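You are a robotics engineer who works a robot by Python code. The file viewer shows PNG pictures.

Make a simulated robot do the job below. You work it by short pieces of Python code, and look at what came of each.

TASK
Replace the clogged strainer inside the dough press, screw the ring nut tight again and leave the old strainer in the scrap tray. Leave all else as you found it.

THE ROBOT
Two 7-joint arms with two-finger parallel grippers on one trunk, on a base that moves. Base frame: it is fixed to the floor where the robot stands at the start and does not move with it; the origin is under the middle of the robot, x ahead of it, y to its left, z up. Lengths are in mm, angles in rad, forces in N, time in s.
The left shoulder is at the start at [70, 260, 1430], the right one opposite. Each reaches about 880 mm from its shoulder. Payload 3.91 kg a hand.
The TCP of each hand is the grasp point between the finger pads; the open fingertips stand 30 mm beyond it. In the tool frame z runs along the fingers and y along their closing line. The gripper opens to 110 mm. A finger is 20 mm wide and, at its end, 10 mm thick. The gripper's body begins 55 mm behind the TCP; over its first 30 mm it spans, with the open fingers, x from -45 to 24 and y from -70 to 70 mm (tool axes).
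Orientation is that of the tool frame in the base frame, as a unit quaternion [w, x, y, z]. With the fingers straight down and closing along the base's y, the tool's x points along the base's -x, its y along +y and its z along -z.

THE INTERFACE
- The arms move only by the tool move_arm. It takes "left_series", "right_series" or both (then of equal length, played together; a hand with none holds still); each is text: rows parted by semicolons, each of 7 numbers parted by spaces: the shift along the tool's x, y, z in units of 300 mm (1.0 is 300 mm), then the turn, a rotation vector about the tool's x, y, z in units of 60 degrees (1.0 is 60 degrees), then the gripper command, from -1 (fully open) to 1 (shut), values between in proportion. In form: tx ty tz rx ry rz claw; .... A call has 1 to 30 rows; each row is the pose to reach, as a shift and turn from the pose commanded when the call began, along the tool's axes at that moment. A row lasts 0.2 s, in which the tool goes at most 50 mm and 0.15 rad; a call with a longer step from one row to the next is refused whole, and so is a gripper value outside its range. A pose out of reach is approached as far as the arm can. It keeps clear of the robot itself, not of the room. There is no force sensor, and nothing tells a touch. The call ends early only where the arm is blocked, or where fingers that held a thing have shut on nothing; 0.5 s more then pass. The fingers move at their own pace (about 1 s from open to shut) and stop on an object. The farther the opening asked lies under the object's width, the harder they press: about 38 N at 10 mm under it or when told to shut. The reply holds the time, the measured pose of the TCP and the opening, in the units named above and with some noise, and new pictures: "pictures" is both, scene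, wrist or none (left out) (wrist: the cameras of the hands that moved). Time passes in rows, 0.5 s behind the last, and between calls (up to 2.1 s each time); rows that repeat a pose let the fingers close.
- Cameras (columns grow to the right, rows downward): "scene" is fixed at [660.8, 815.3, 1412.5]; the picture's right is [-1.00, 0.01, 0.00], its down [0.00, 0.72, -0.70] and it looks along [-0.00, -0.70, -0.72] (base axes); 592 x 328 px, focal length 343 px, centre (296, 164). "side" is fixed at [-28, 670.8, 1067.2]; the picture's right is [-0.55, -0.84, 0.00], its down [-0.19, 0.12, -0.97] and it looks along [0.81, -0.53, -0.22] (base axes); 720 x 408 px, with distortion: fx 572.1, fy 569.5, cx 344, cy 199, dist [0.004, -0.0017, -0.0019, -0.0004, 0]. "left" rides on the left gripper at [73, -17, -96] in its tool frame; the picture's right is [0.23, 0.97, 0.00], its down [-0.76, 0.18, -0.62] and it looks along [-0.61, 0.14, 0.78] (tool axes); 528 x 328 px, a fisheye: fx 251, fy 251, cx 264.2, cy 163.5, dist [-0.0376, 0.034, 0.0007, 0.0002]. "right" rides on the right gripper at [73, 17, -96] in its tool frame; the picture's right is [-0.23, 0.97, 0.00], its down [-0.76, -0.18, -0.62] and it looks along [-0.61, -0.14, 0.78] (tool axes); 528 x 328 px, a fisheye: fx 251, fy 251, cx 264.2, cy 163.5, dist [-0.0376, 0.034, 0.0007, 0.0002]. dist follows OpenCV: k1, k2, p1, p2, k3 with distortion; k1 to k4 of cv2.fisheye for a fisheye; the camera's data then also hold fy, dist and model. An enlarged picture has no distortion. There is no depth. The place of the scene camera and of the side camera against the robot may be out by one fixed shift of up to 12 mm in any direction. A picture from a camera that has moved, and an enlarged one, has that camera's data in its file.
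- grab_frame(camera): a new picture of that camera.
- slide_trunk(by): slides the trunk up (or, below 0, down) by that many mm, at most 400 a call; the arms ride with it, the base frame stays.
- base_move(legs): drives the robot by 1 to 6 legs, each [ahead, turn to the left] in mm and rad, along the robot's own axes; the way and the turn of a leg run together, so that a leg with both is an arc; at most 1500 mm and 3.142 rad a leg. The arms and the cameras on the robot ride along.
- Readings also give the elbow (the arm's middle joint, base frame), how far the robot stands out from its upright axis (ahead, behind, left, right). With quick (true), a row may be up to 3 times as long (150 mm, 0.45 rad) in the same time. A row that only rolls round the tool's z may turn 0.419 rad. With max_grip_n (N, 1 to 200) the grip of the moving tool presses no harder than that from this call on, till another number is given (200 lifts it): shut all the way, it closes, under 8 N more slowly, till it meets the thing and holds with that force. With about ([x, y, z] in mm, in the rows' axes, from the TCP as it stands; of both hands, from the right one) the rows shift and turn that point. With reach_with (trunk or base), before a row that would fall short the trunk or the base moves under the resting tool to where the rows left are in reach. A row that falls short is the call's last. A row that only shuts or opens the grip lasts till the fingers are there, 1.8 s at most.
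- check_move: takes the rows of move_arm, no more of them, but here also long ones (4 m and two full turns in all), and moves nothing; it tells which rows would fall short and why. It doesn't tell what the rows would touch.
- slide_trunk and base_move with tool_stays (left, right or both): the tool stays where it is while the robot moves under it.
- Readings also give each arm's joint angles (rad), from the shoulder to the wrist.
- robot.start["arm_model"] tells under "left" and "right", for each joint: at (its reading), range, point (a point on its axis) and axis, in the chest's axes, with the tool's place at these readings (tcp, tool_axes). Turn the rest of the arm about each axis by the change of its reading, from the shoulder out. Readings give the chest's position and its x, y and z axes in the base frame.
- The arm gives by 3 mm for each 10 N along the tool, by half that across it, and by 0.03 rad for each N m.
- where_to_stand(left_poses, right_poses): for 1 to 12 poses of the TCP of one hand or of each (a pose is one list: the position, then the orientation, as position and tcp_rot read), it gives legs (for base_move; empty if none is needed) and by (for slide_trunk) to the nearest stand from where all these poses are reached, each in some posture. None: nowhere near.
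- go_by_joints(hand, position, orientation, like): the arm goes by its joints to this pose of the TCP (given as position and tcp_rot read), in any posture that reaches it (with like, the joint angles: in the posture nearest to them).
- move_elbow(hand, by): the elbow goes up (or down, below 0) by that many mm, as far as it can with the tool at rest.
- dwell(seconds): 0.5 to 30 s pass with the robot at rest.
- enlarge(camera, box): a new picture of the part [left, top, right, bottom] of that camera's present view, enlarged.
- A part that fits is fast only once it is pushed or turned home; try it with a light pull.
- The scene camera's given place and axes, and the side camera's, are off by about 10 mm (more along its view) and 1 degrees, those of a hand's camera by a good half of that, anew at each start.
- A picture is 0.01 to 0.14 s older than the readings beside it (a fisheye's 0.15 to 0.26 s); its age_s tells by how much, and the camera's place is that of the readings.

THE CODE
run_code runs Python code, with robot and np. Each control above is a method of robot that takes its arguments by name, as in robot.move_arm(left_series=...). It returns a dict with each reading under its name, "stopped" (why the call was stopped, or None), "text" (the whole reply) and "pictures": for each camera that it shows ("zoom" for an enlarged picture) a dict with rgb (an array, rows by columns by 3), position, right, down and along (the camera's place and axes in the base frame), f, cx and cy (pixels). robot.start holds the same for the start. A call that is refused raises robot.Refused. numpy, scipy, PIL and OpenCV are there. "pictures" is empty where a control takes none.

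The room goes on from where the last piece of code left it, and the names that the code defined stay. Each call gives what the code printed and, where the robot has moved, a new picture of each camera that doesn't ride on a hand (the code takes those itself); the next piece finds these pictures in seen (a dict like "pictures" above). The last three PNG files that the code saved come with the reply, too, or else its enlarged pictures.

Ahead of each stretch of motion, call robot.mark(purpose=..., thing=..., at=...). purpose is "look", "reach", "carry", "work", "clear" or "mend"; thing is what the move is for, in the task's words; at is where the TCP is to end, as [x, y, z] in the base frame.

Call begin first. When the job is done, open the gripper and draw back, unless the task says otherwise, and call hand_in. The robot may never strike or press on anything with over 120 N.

Request:
begin()

```text
The code runs in /workdir/runs/start0.
time: 0.0
left_position: [555.7, 301.8, 952.1]
left_tcp_rot: [0.0, 0.0, 1.0, 0.0]
left_opening: 110.0
left_joint angles: [0.442, -0.016, 0.278, 1.374, -0.534, -1.831, 0.274]
left_elbow: [260.9, 261.8, 1097.9]
right_position: [556.5, -205.3, 920.1]
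right_tcp_rot: [0.0, 0.0, 1.0, 0.0]
right_opening: 110.0
right_joint angles: [0.403, -0.044, -0.099, 1.316, -0.005, -1.723, 0.113]
right_elbow: [245.9, -240.7, 1095.4]
trunk travel left (down, up): [-940.0, 0.0]
robot x, y, heading: [1.6, 0.2, -0.002]
stands out: [604.0, 284.0, 372.0, 323.0]
chest position: [-0.3, 0.6, 1429.5]
chest axes: [[1.0, 0.0, -0.0002], [0.0, 1.0, 0.0], [0.0002, 0.0, 1.0]]
at 0 s; pictures: scene, side
```

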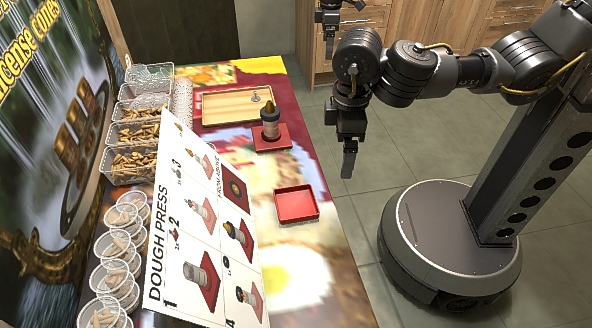

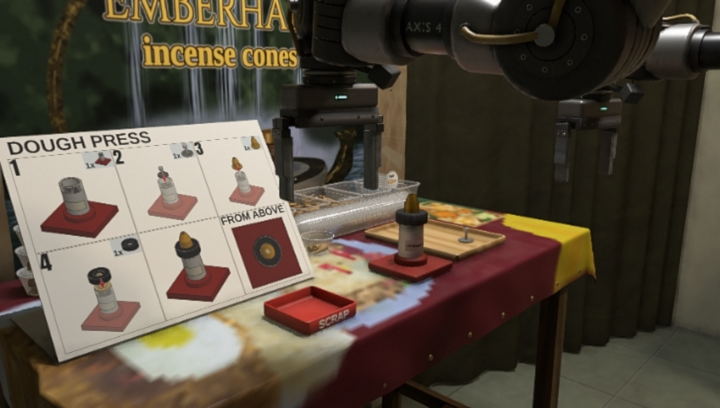

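```python
from PIL import Image
import cv2
def save(p,name,scale=1):
    im=Image.fromarray(np.asarray(p['rgb']).astype(np.uint8))
    if scale!=1: im=im.resize((int(im.width*scale),int(im.height*scale)),Image.LANCZOS)
    im.save(name)
print(robot.start.keys())
r=robot.enlarge(camera='side',box=[0,110,320,370]); save(r['pictures']['zoom'],'a.png',1.5); print(r['text'], r['pictures']['zoom']['rgb'].shape)
r=robot.enlarge(camera='side',box=[350,170,520,290]); save(r['pictures']['zoom'],'b.png',1.5)
r=robot.enlarge(camera='scene',box=[190,70,310,160]); save(r['pictures']['zoom'],'c.png',1.5)
print({k:v for k,v in r['pictures']['zoom'].items() if k!='rgb'})
print(robot.start['arm_model'])
```

```text
dict_keys(['stopped', 'text', 'time', 'left_position', 'left_tcp_rot', 'left_opening', 'left_joint angles', 'left_elbow', 'right_position', 'right_tcp_rot', 'right_opening', 'right_joint angles', 'right_elbow', 'trunk travel left (down, up)', 'robot x, y, heading', 'stands out', 'chest position', 'chest axes', 'pictures', 'arm_model'])
1.57 times; it has an f, cx and cy of its own (411, 720, 3)
{'position': array([ 660.8,  815.3, 1412.5]), 'right': array([-1.    ,  0.0065,  0.    ]), 'down': array([ 0.0047,  0.7164, -0.6977]), 'along': array([-0.0045, -0.6977, -0.7164]), 'f': 1248.5, 'cx': 463.6, 'cy': 342.6, 'age_s': 0.075}
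{'left': {'at': [0.44139, -0.01641, 0.27786, 1.37427, -0.53459, -1.83155, 0.27367], 'range': [[-1.15192, 2.96706], [-0.40143, 2.56563], [-2.56563, 2.56563], [0.03491, 2.51327], [-1.46608, 1.46608], [-2.00713, 2.00713], [-3.00197, 3.00197]], 'point': [[69.8, 187.7, 0.1], [69.8, 260.1, 0.1], [118.3, 258.3, -102.5], [258.5, 262.4, -329.3], [483.9, 321.9, -307.6], [556.0, 301.7, -287.6], [556.0, 301.7, -342.6]], 'axis': [[0.0, -1.0, 0.0], [0.9041, 0.0, 0.4274], [-0.4273, 0.0164, 0.9039], [0.2412, -0.9615, 0.1314], [-0.2489, 0.0696, 0.966], [-0.2704, -0.9627, -0.0003], [-0.0007, -0.0001, 1.0]], 'slides': [False, False, False, False, False, False, False], 'tcp': [556.1, 301.7, -477.6], 'tool_axes': [[-1.0, 0.0001, -0.0007], [0.0001, 1.0, 0.0001], [0.0007, 0.0001, -1.0]]}, 'right': {'at': [0.40369, -0.04294, -0.09913, 1.31668, -0.00611, -1.72247, 0.11414], 'range': [[-1.15192, 2.96706], [-0.40143, 2.56563], [-2.56563, 2.56563], [0.03491, 2.51327], [-1.46608, 1.46608], [-2.00713, 2.00713], [-3.00197, 3.00197]], 'point': [[69.8, -187.8, 0.1], [69.8, -260.2, 0.1], [114.3, -255.3, -104.2], [246.6, -240.8, -335.3], [479.4, -215.6, -330.8], [555.5, -206.9, -319.1], [555.5, -206.9, -374.1]], 'axis': [[0.0, -1.0, 0.0], [-0.9195, 0.0, -0.393], [0.3926, 0.043, -0.9187], [0.1078, -0.9942, -0.0005], [0.1504, 0.0168, -0.9885], [0.1138, -0.9935, 0.0004], [0.0002, -0.0004, -1.0]], 'slides': [False, False, False, False, False, False, False], 'tcp': [555.6, -207.0, -509.1], 'tool_axes': [[-1.0, 0.0001, -0.0002], [0.0001, 1.0, -0.0004], [0.0002, -0.0004, -1.0]]}}
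at 0 s; pictures: a.png, b.png, c.png
```

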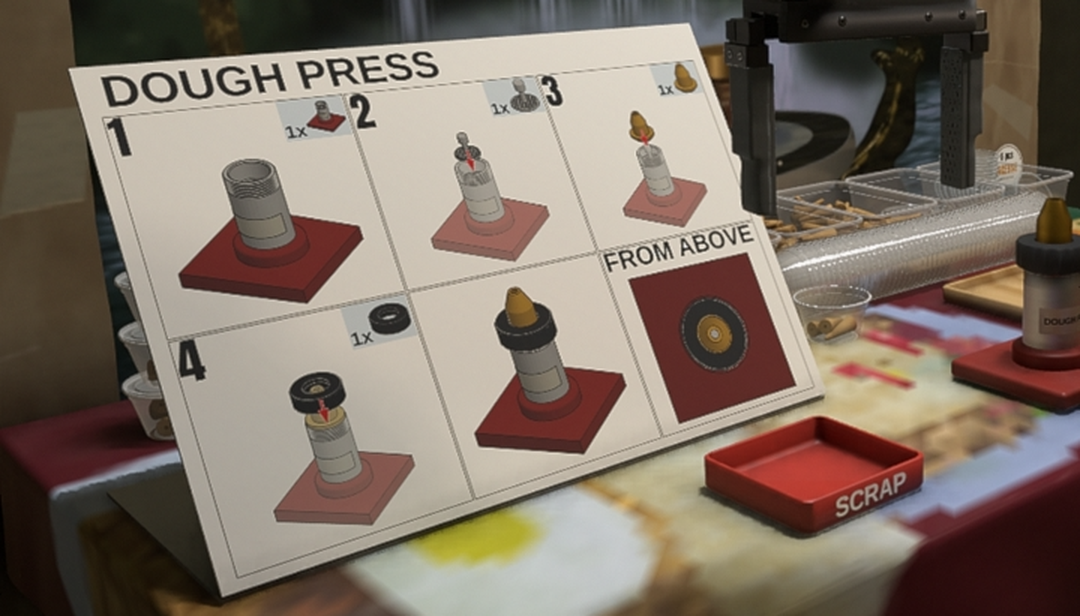

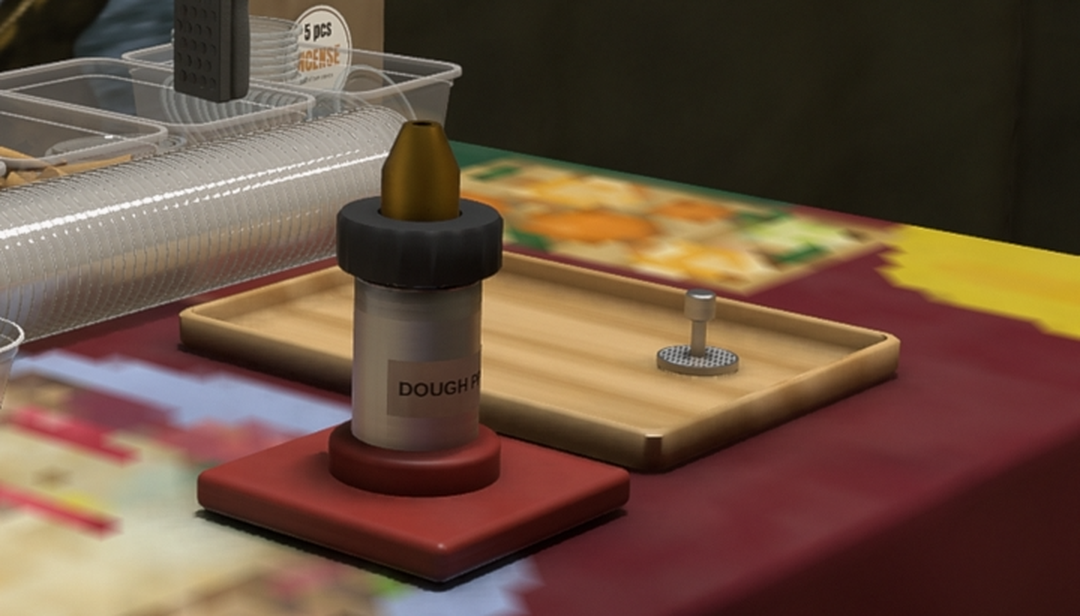

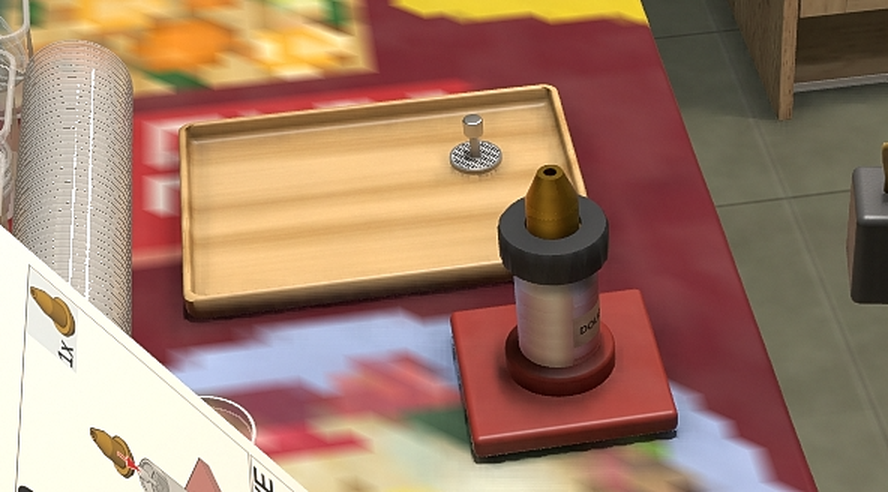

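```python
r=robot.enlarge(camera='side',box=[110,130,290,240]); save(r['pictures']['zoom'],'a.png',1.5)
r=robot.enlarge(camera='side',box=[30,225,230,340]); save(r['pictures']['zoom'],'b.png',1.5)
l=robot.grab_frame(camera='left')['pictures']['left']; rr=robot.grab_frame(camera='right')['pictures']['right']
Image.fromarray(np.vstack([l['rgb'],rr['rgb']])).resize((1056,1312),Image.LANCZOS).save('c.png')
print({k:v for k,v in l.items() if k!='rgb'})
print({k:v for k,v in rr.items() if k!='rgb'})
for c in ('scene','side'): print({k:v for k,v in robot.start['pictures'][c].items() if k!='rgb'})
```

```text
{'position': array([ 482.8,  285. , 1049.2]), 'right': array([-0.2283,  0.9736, -0.0016]), 'down': array([0.761 , 0.1795, 0.6234]), 'along': array([ 0.6072,  0.1411, -0.7819]), 'f': 251.0, 'cx': 264.2, 'cy': 163.5, 'fy': 251.0, 'dist': array([-0.0376,  0.034 ,  0.0007,  0.0002]), 'model': 'fisheye', 'age_s': 0.211}
{'position': array([ 482.9, -190.9, 1015.8]), 'right': array([2.258e-01, 9.742e-01, 5.000e-04]), 'down': array([ 0.7617, -0.1768,  0.6234]), 'along': array([ 0.6074, -0.1404, -0.7819]), 'f': 251.0, 'cx': 264.2, 'cy': 163.5, 'fy': 251.0, 'dist': array([-0.0376,  0.034 ,  0.0007,  0.0002]), 'model': 'fisheye', 'age_s': 0.238}
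{'position': array([ 660.8,  815.3, 1412.5]), 'right': array([-1.    ,  0.0065,  0.    ]), 'down': array([ 0.0047,  0.7164, -0.6977]), 'along': array([-0.0045, -0.6977, -0.7164]), 'f': 342.6, 'cx': 296.0, 'cy': 164.0, 'age_s': 0.075}
{'position': array([ -28. ,  670.8, 1067.2]), 'right': array([-0.5487, -0.836 ,  0.    ]), 'down': array([-0.1876,  0.1231, -0.9745]), 'along': array([ 0.8147, -0.5347, -0.2244]), 'f': 572.1, 'cx': 344.0, 'cy': 199.0, 'fy': 569.5, 'dist': array([ 0.004 , -0.0017, -0.0019, -0.0004,  0.    ]), 'model': 'radial', 'age_s': 0.063}
at 0 s; pictures: a.png, b.png, c.png
```

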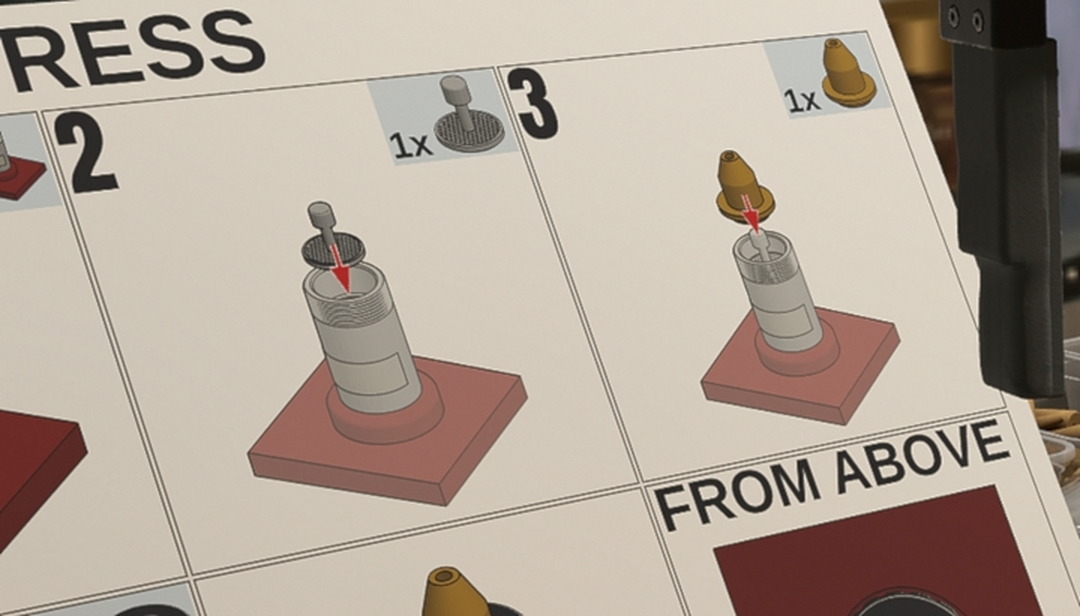

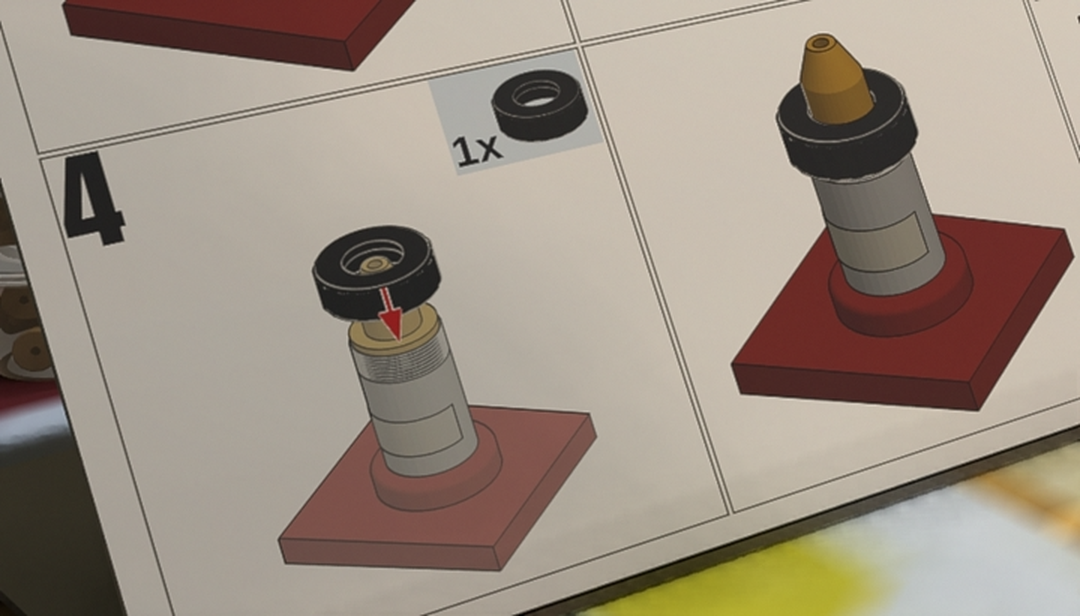

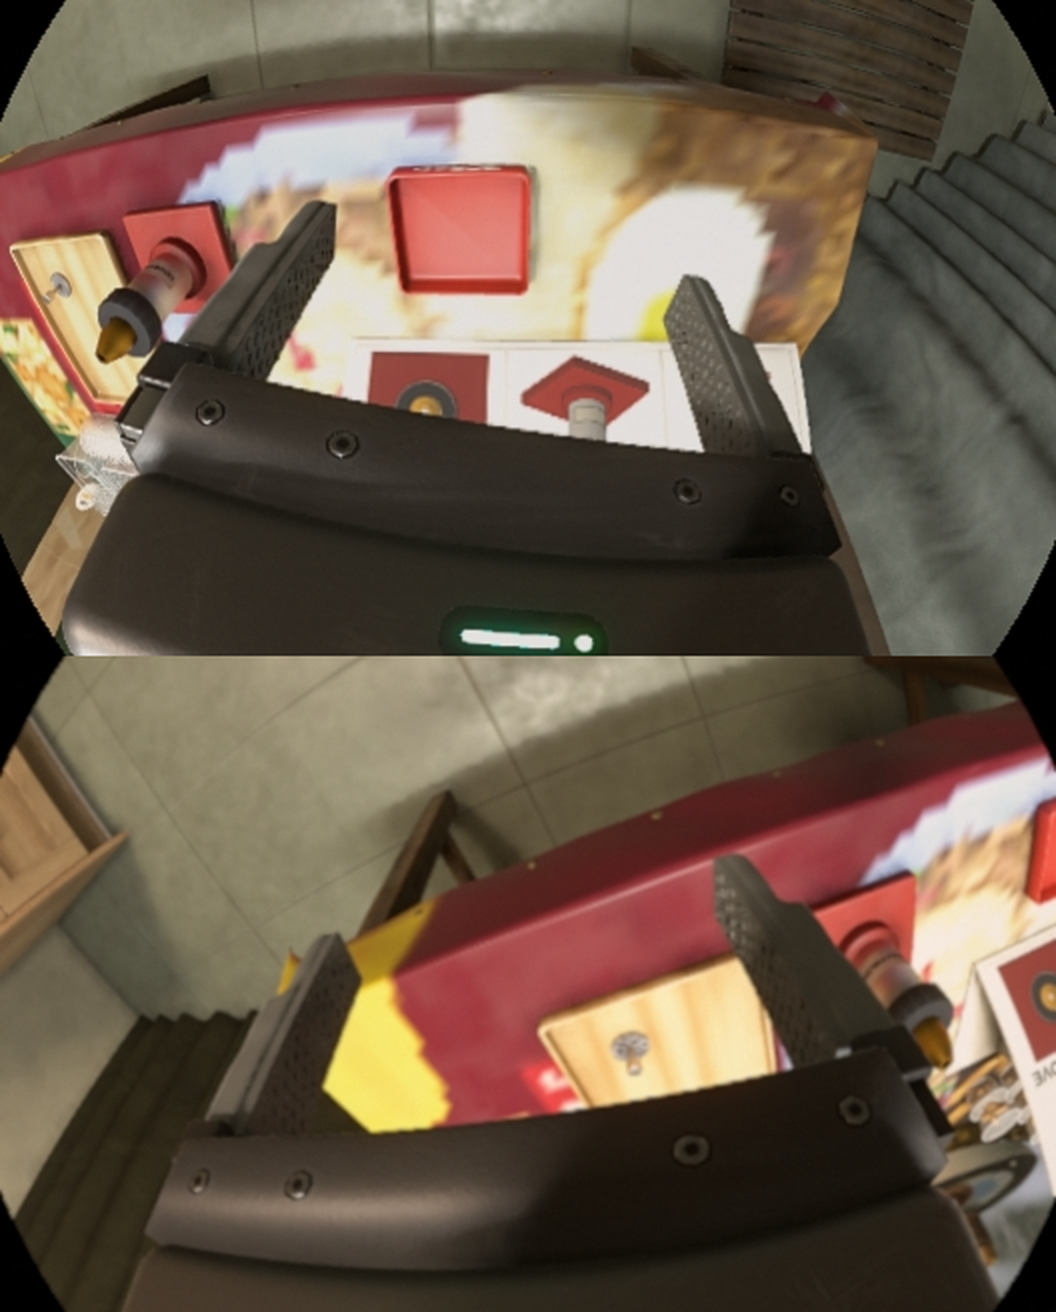

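```python
from scipy.spatial.transform import Rotation as Rot
from scipy.optimize import least_squares
from PIL import ImageDraw
np.set_printoptions(precision=3,suppress=True,linewidth=160)
def Rcam(p): return np.array([p['right'],p['down'],p['along']],float)
def ray(p,u,v):
    fx=p['f'];fy=p.get('fy',fx)
    K=np.array([[fx,0,p['cx']],[0,fy,p['cy']],[0,0,1.]])
    pt=np.array([[[u,v]]],float)
    m=p.get('model')
    if m=='fisheye': x,y=cv2.fisheye.undistortPoints(pt,K,np.array(p['dist'],float))[0,0]
    elif m=='radial': x,y=cv2.undistortPoints(pt,K,np.array(p['dist'],float))[0,0]
    else: x,y=(u-p['cx'])/fx,(v-p['cy'])/fy
    d=Rcam(p).T@np.array([x,y,1.]); return np.array(p['position'],float),d/np.linalg.norm(d)
def proj(p,X):
    X=np.atleast_2d(np.array(X,float)); c=(X-np.array(p['position']))@Rcam(p).T
    fx=p['f'];fy=p.get('fy',fx); m=p.get('model')
    K=np.array([[fx,0,p['cx']],[0,fy,p['cy']],[0,0,1.]])
    if m=='fisheye': return cv2.fisheye.projectPoints(c[None],np.zeros(3),np.zeros(3),K,np.array(p['dist'],float))[0][0]
    if m=='radial': return cv2.projectPoints(c,np.zeros(3),np.zeros(3),K,np.array(p['dist'],float))[0][:,0]
    return np.c_[fx*c[:,0]/c[:,2]+p['cx'],fy*c[:,1]/c[:,2]+p['cy']]
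def tri(obs):
    A=np.zeros((3,3));b=np.zeros(3);rs=[ray(*o) for o in obs]
    for o,d in rs:
        M=np.eye(3)-np.outer(d,d);A+=M;b+=M@o
    X=np.linalg.solve(A,b)
    return X,[round(float(np.linalg.norm(np.cross(X-o,d))),1) for o,d in rs]
def onz(p,u,v,z):
    o,d=ray(p,u,v); return o+d*(z-o[2])/d[2]
def zoom(cam,box):
    return robot.enlarge(camera=cam,box=[int(round(b)) for b in box])['pictures']['zoom']
def grid(p,name,scale=2,step=50):
    im=Image.fromarray(p['rgb']).resize((p['rgb'].shape[1]*scale,p['rgb'].shape[0]*scale),Image.LANCZOS)
    d=ImageDraw.Draw(im)
    for x in range(0,p['rgb'].shape[1],step): d.line([(x*scale,0),(x*scale,8)],fill='cyan'); d.text((x*scale+2,8),str(x),fill='cyan')
    for y in range(0,p['rgb'].shape[0],step): d.line([(0,y*scale),(8,y*scale)],fill='cyan'); d.text((10,y*scale),str(y),fill='cyan')
    im.save(name)
Z={}
Z['l0']=zoom('left',[0,90,130,190]); Z['r0']=zoom('right',[260,90,500,230]); Z['sc0']=zoom('scene',[190,75,310,160]); Z['sd0']=zoom('side',[355,185,515,285])
for k in Z: print(k,Z[k]['rgb'].shape,{a:v for a,v in Z[k].items() if a!='rgb'})
save(Z['l0'],'a.png',2);save(Z['r0'],'b.png',2);save(Z['sc0'],'c.png',2)
```

```text
l0 (528, 528, 3) {'position': array([ 482.8,  285. , 1049.2]), 'right': array([-0.228,  0.974, -0.002]), 'down': array([0.761, 0.179, 0.623]), 'along': array([ 0.607,  0.141, -0.782]), 'f': 427.1, 'cx': 784.1, 'cy': 335.3, 'age_s': 0.211}
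r0 (528, 528, 3) {'position': array([ 482.9, -190.9, 1015.8]), 'right': array([0.226, 0.974, 0.001]), 'down': array([ 0.762, -0.177,  0.623]), 'along': array([ 0.607, -0.14 , -0.782]), 'f': 360.5, 'cx': 6.2, 'cy': 272.2, 'age_s': 0.238}
sc0 (328, 592, 3) {'position': array([ 660.8,  815.3, 1412.5]), 'right': array([-1.   ,  0.006,  0.   ]), 'down': array([ 0.005,  0.716, -0.698]), 'along': array([-0.004, -0.698, -0.716]), 'f': 1322.0, 'cx': 473.5, 'cy': 343.4, 'age_s': 0.075}
sd0 (411, 720, 3) {'position': array([ -28. ,  670.8, 1067.2]), 'right': array([-0.549, -0.836,  0.   ]), 'down': array([-0.188,  0.123, -0.975]), 'along': array([ 0.815, -0.535, -0.224]), 'f': 2340.2, 'cx': -12.6, 'cy': 57.4, 'age_s': 0.063}
at 0 s; pictures: a.png, b.png, c.png
```

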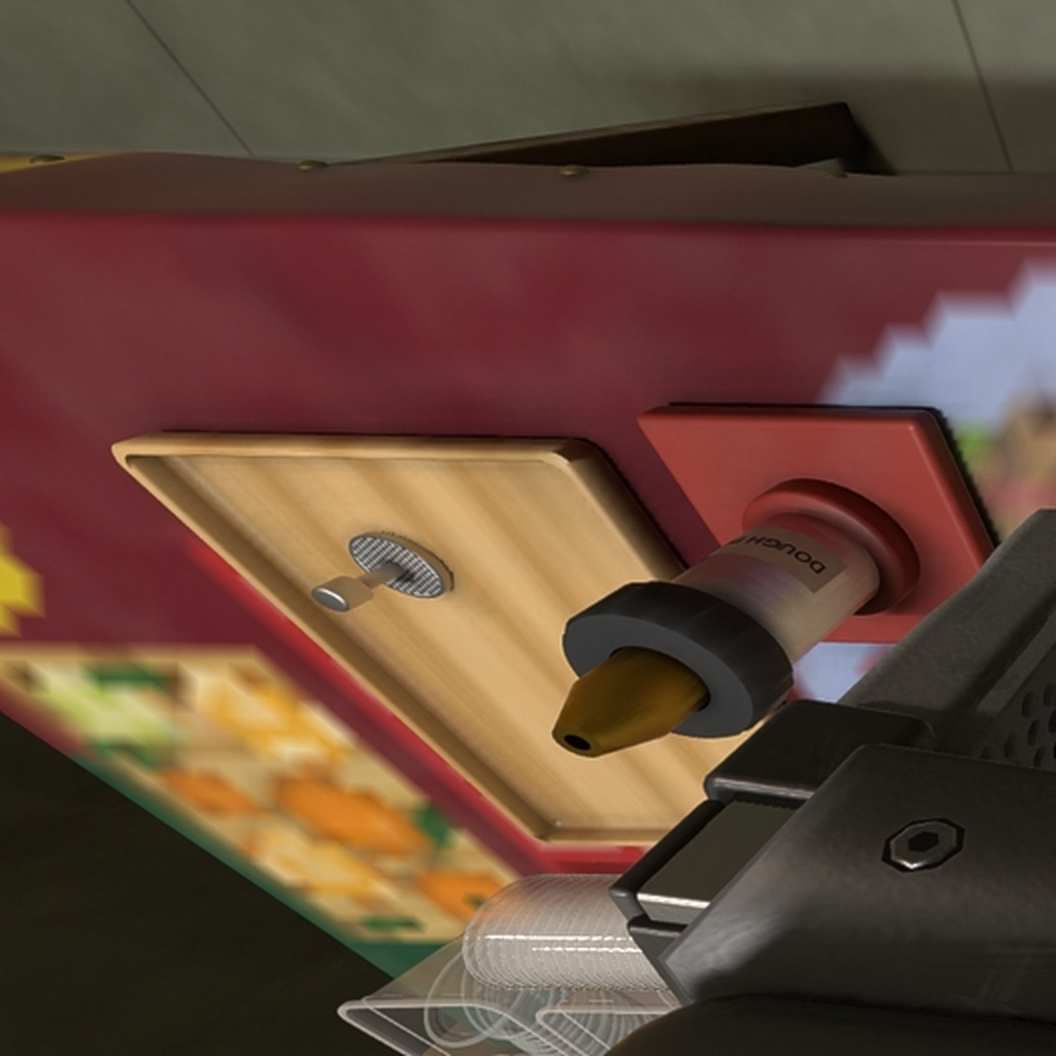

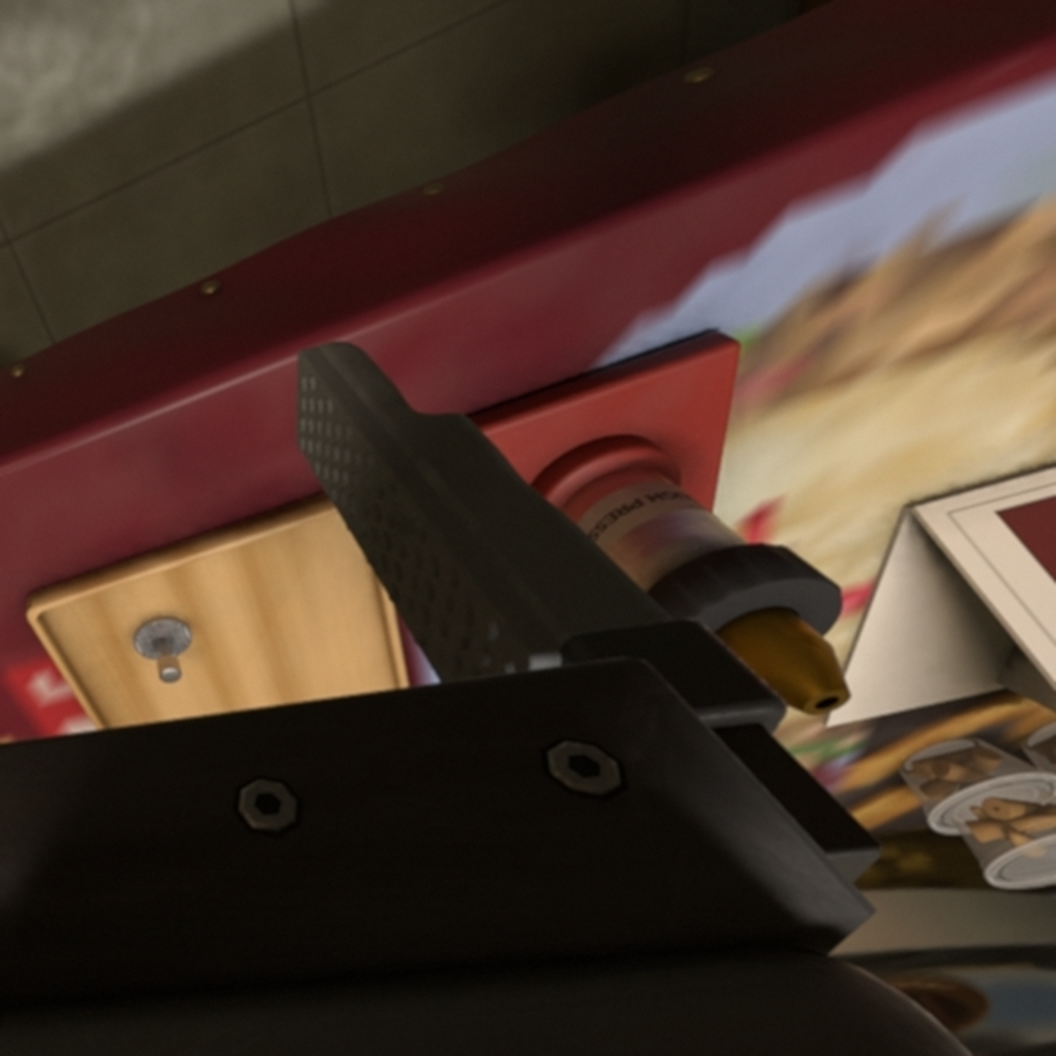

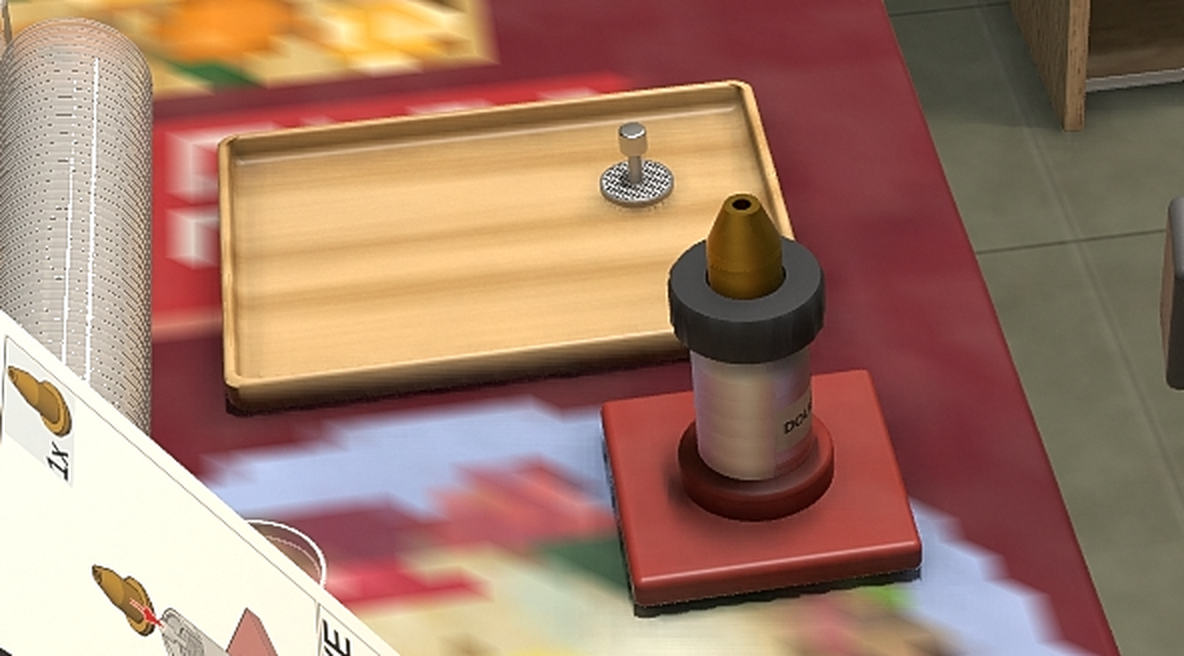

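```python
save(Z['sd0'],'a.png',2)
Z['sd1']=zoom('side',[250,270,370,345]); Z['sc1']=zoom('scene',[255,175,345,230])
save(Z['sd1'],'b.png',2);save(Z['sc1'],'c.png',2)
```

```text
at 0 s; pictures: a.png, b.png, c.png
```

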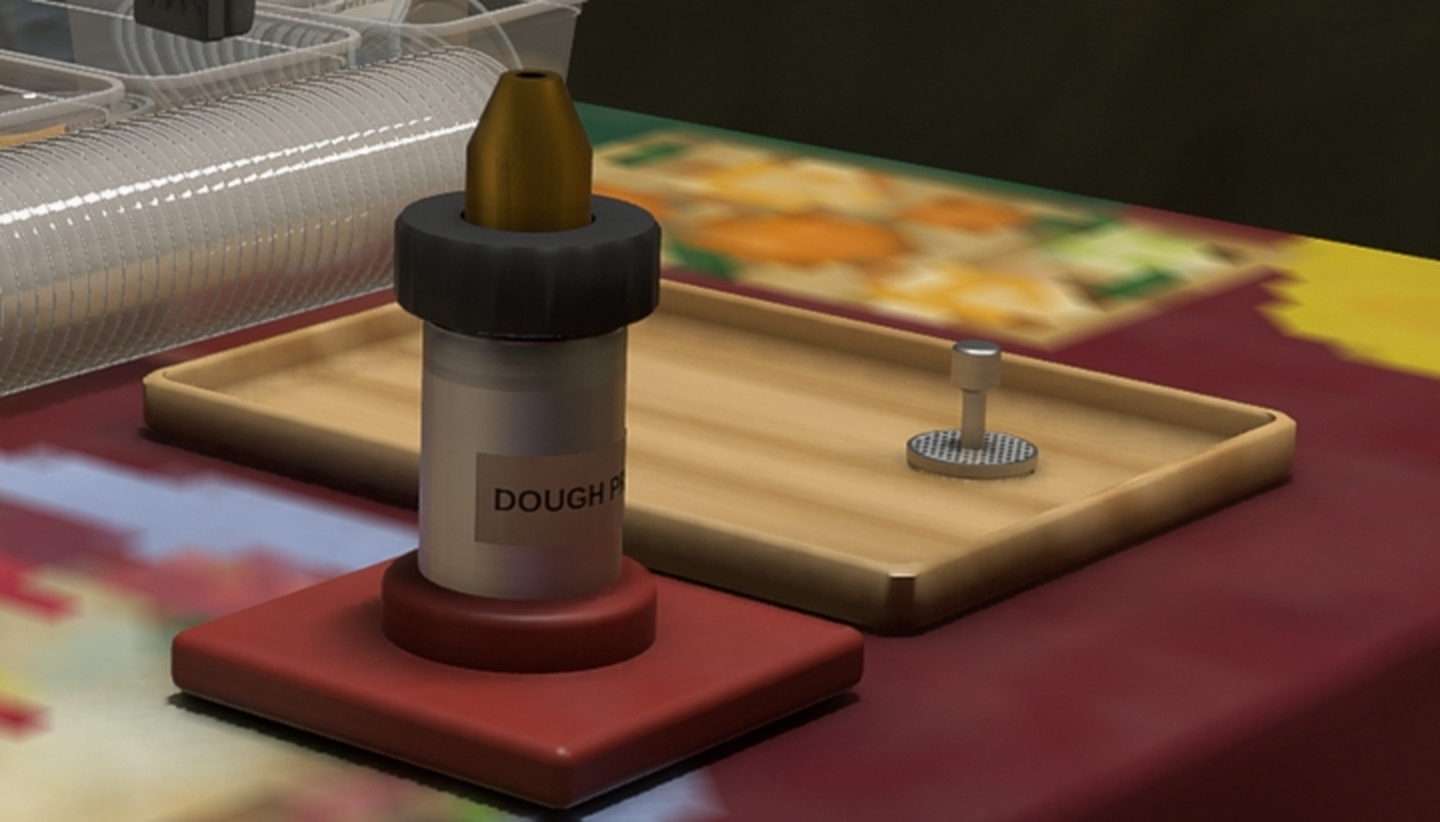

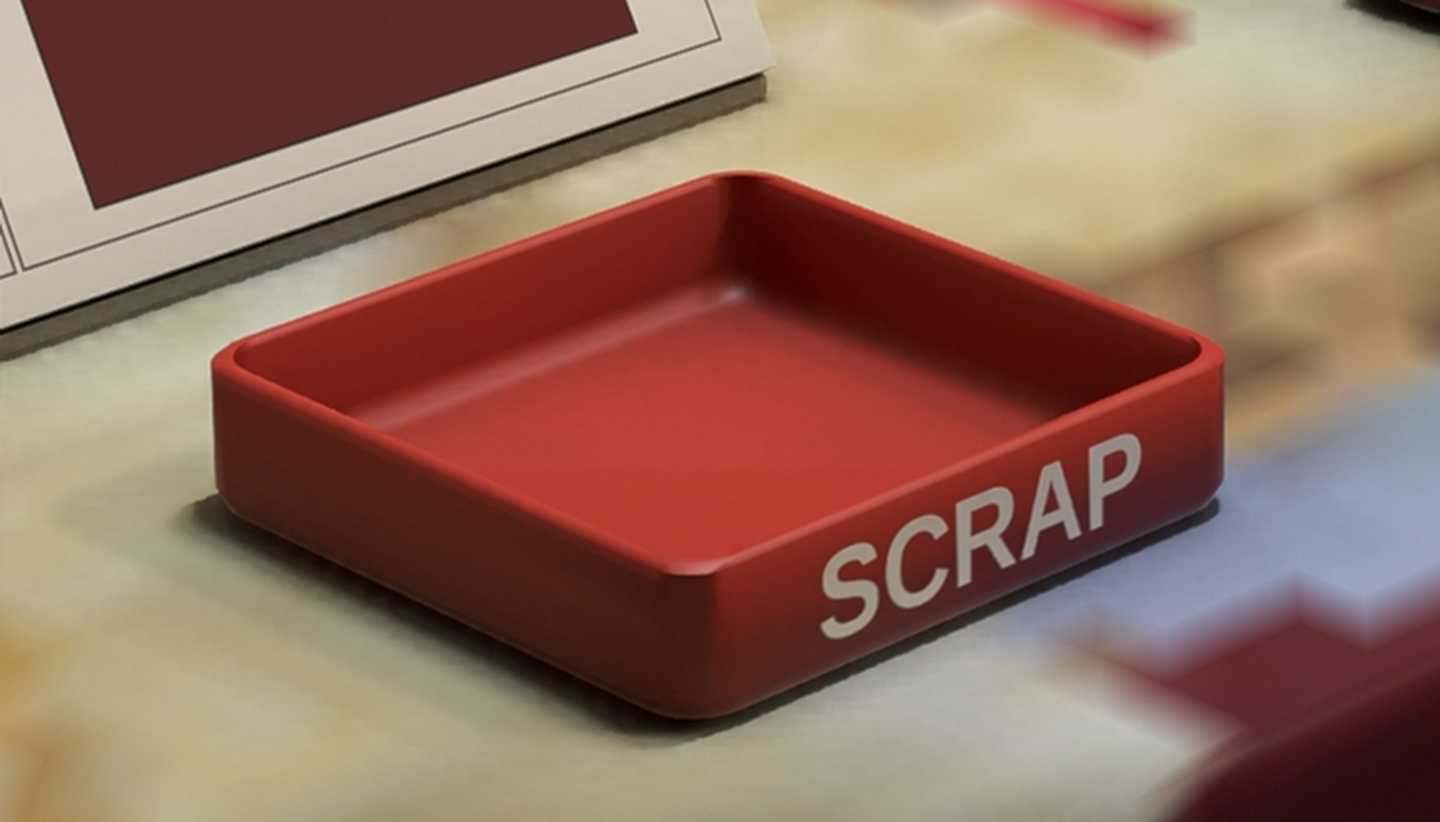

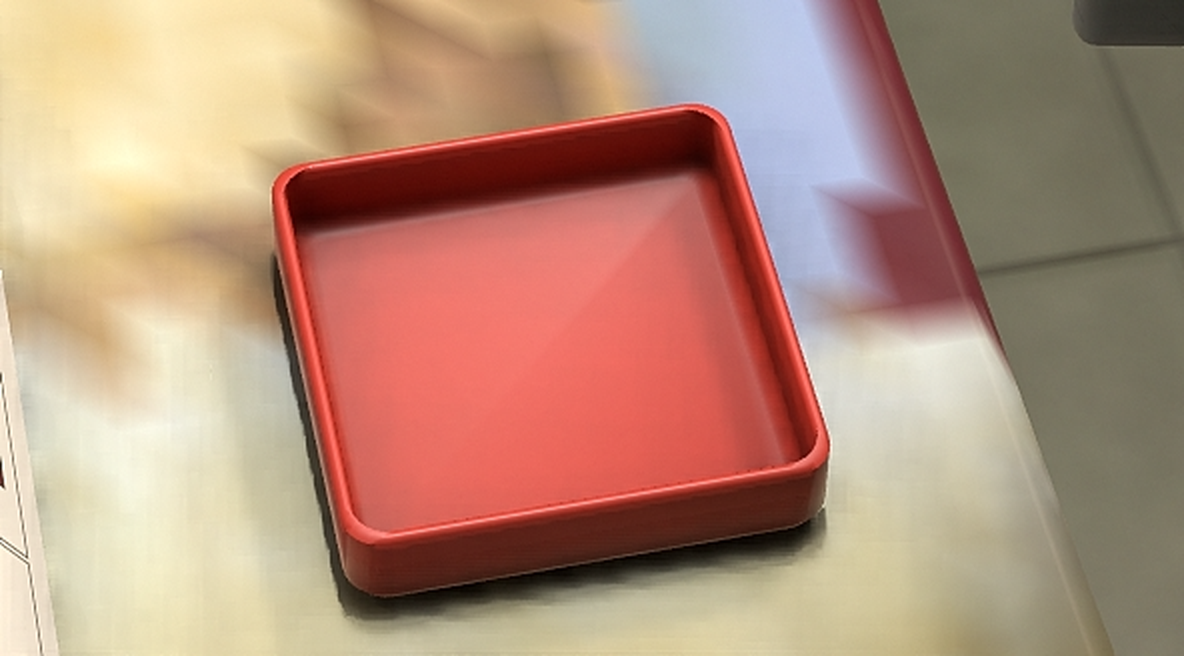

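```python
S=robot.start
def q2R(q): return Rot.from_quat([q[1],q[2],q[3],q[0]]).as_matrix()
def R2q(R):
    q=Rot.from_matrix(R).as_quat(); return [q[3],q[0],q[1],q[2]]
Z['lf']=l; Z['rf']=rr
CAM={'l0':'left','r0':'right','sc0':'scene','sd0':'side','sd1':'side','sc1':'scene','lf':'left','rf':'right'}
OBS={
'tip':{'l0':(577,742),'r0':(826,704),'sc0':(741,204),'sd0':(532,75)},
'knob':{'l0':(330,600),'r0':(170,674),'sc0':(632,130),'sd0':(976,347)},
'disc':{'l0':(397,567),'r0':(162,638),'sc0':(636,181),'sd0':(972,447)},
'bA':{'l0':(917,421),'r0':(739,343),'sc0':(920,543),'sd0':(563,752)},
'bB':{'l0':(640,417),'sc0':(865,371),'sd0':(862,632)},
'bC':{'sc0':(636,582),'sd0':(175,640)},
'tA':{'l0':(112,448),'r0':(27,606),'sc0':(746,83),'sd0':(1293,417)},
'tB':{'l0':(566,455),'sd0':(902,576)},
'tC':{'sc0':(228,388),'sd0':(146,378)},
'tD':{'sc0':(222,140),'l0':(540,845)},
'sA':{'sd1':(692,572),'sc1':(822,462),'lf':(529,170)},
'sB':{'sd1':(1220,350),'sc1':(718,108),'lf':(391,173)},
'sC':{'sd1':(745,172),'sc1':(280,171),'lf':(403,292)},
'sD':{'sd1':(216,358),'sc1':(349,536),'lf':(526,293)},
}
OBS={k:{c:((u+.5)/2-.5,(v+.5)/2-.5) for c,(u,v) in o.items()} for k,o in OBS.items()}
CAL={c:np.zeros(6) for c in ('left','right','scene','side')}
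def corr(p,e):
    # e: shift in camera axes (mm), rotation vec in camera axes
    R=Rcam(p); u,s,vt=np.linalg.svd(R); R=u@vt
    q=dict(p); q['position']=np.array(p['position'])+R.T@e[:3]
    R2=Rot.from_rotvec(e[3:]).as_matrix().T@R
    q['right'],q['down'],q['along']=R2; return q
def cz(k): return corr(Z[k],CAL[CAM[k]])
def BA(verbose=True,sig=0.0015):
    cams=list(CAL); names=list(OBS)
    X0=[tri([(cz(c),*uv) for c,uv in OBS[n].items()])[0] for n in names]
    def res(x):
        E={c:x[6*i:6*i+6] for i,c in enumerate(cams)}; P=x[24:].reshape(-1,3); out=[]
        cp={k:corr(Z[k],E[CAM[k]]) for k in CAM}
        for n,X in zip(names,P):
            for c,uv in OBS[n].items():
                o,d=ray(cp[c],*uv); w=(X-o); w/=np.linalg.norm(w); out+=list((w-d)/sig)
        for c in cams:
            s=(4,0.007) if c in('left','right') else (10,0.015)
            out+=list(E[c][:3]/s[0])+list(E[c][3:]/s[1])
        return np.array(out)
    x0=np.r_[np.concatenate([CAL[c] for c in cams]),np.ravel(X0)]
    s=least_squares(res,x0,x_scale='jac')
    cov=np.linalg.inv(s.jac.T@s.jac); sd=np.sqrt(np.diag(cov))
    for i,c in enumerate(cams): CAL[c]=s.x[6*i:6*i+6]
    PT={n:X for n,X in zip(names,s.x[24:].reshape(-1,3))}
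    if verbose:
        print('cost',s.cost)
        for c in cams: print(c,CAL[c])
        for i,n in enumerate(names): print(n,PT[n].round(1),sd[24+3*i:27+3*i].round(1),tri([(cz(c),*uv) for c,uv in OBS[n].items()])[1])
    return PT
PT=BA()
```

```text
cost 9.02060643846452
left [ 2.387  2.213 -2.738  0.004 -0.004  0.008]
right [-0.023 -0.757  3.569 -0.001 -0.002 -0.008]
scene [ 1.142 -8.095  3.288 -0.002  0.001 -0.002]
side [ 6.395  5.275 -1.162  0.014 -0.002  0.003]
tip [727.4  26.7 858.3] [3.9 3.3 3.6] [0.1, 0.4, 0.4, 0.6]
knob [ 790.7 -176.   753.1] [5.2 4.3 5. ] [0.3, 0.3, 0.3, 0.5]
disc [ 790.8 -176.2  726.5] [5.3 4.4 5.2] [0.5, 0.2, 0.2, 0.4]
bA [664.7  68.  731.2] [3.8 3.3 4.4] [0.7, 0.2, 0.4, 0.6]
bB [686.9 -36.9 730.8] [4.3 4.1 4.9] [0.4, 0.2, 0.7]
bC [771.1  87.8 729.9] [4.6 4.  4.8] [0.9, 0.9]
tA [ 745.2 -244.3  732.4] [5.1 4.9 5.5] [0.4, 1.0, 0.2, 0.9]
tB [710.9 -72.5 731. ] [5.  5.1 5.4] [0.5, 0.5]
tC [944.2 -25.7 732.1] [6.2 5.2 5.7] [0.3, 0.3]
tD [ 978.1 -197.9  734.3] [7.1 6.1 6. ] [0.4, 0.4]
sA [597.8 313.5 733.9] [3.5 3.4 4.2] [0.9, 0.9, 1.0]
sB [616.3 221.4 736.6] [3.5 3.3 4.3] [0.3, 0.3, 0.5]
sC [713.2 239.  736.4] [3.9 3.4 4.3] [0.8, 0.7, 0.8]
sD [695.  333.  734.9] [3.8 3.6 4.3] [0.3, 0.2, 0.4]
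at 0 s; pictures: none, as the robot has not moved
```

```python
Z['scf']=S['pictures']['scene'];CAM['scf']='scene';Z['sdf']=S['pictures']['side'];CAM['sdf']='side'
for uv in [(283,62),(330,195),(378,325)]: print('edge',onz(cz('scf'),*uv,714))
print('scrap bottom',tri([(cz('sd1'),692/2,719/2),(cz('sc1'),818/2,517/2)]))
print('card corners',tri([(cz('sdf'),313,277),(cz('rf'),488,156)]),tri([(cz('sdf'),257,120),(cz('scf'),163,106)]),tri([(cz('sdf'),60,362),(cz('scf'),272,340)]))
def circ(c,r,z,n=90):
    t=np.linspace(0,2*np.pi,n); return np.c_[c[0]+r*np.cos(t),c[1]+r*np.sin(t),np.full(n,z)]
def overlay(p,curves,name,scale=2,col='lime'):
    im=Image.fromarray(p['rgb']).resize((p['rgb'].shape[1]*scale,p['rgb'].shape[0]*scale),Image.LANCZOS); d=ImageDraw.Draw(im)
    for C in curves:
        uv=(proj(p,C)+.5)*scale-.5
        for u,v in uv: d.ellipse([u-.6,v-.6,u+.6,v+.6],fill=col)
    im.save(name)
c=PT['tip']; k=PT['knob']
cur=[circ(c,6.7,858.3),circ(c,13.6,840),circ(c,15,827),circ(c,28.7,824),circ(c,28.7,807),circ(c,22.2,743),circ(c,30,731),circ(k,6,753),circ(k,6,743.5),circ(k,16.4,726),circ(k,16.4,722.5)]
overlay(cz('sd0'),cur,'a.png');overlay(cz('l0'),cur,'b.png')
z=zoom('side',[240,0,680,230]); save(z,'c.png',2)
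```

```text
edge [ 702.935 -443.127  714.   ]
edge [565.639 240.456 714.   ]
edge [495.977 567.196 714.   ]
scrap bottom (array([598.503, 314.386, 715.006]), [0.5, 0.5])
card corners (array([787.355, 196.405, 720.718]), [1.9, 1.9]) (array([933.104, 222.521, 985.107]), [1.8, 1.8]) (array([701.948, 600.666, 717.977]), [5.8, 5.8])
at 0 s; pictures: a.png, b.png, c.png
```

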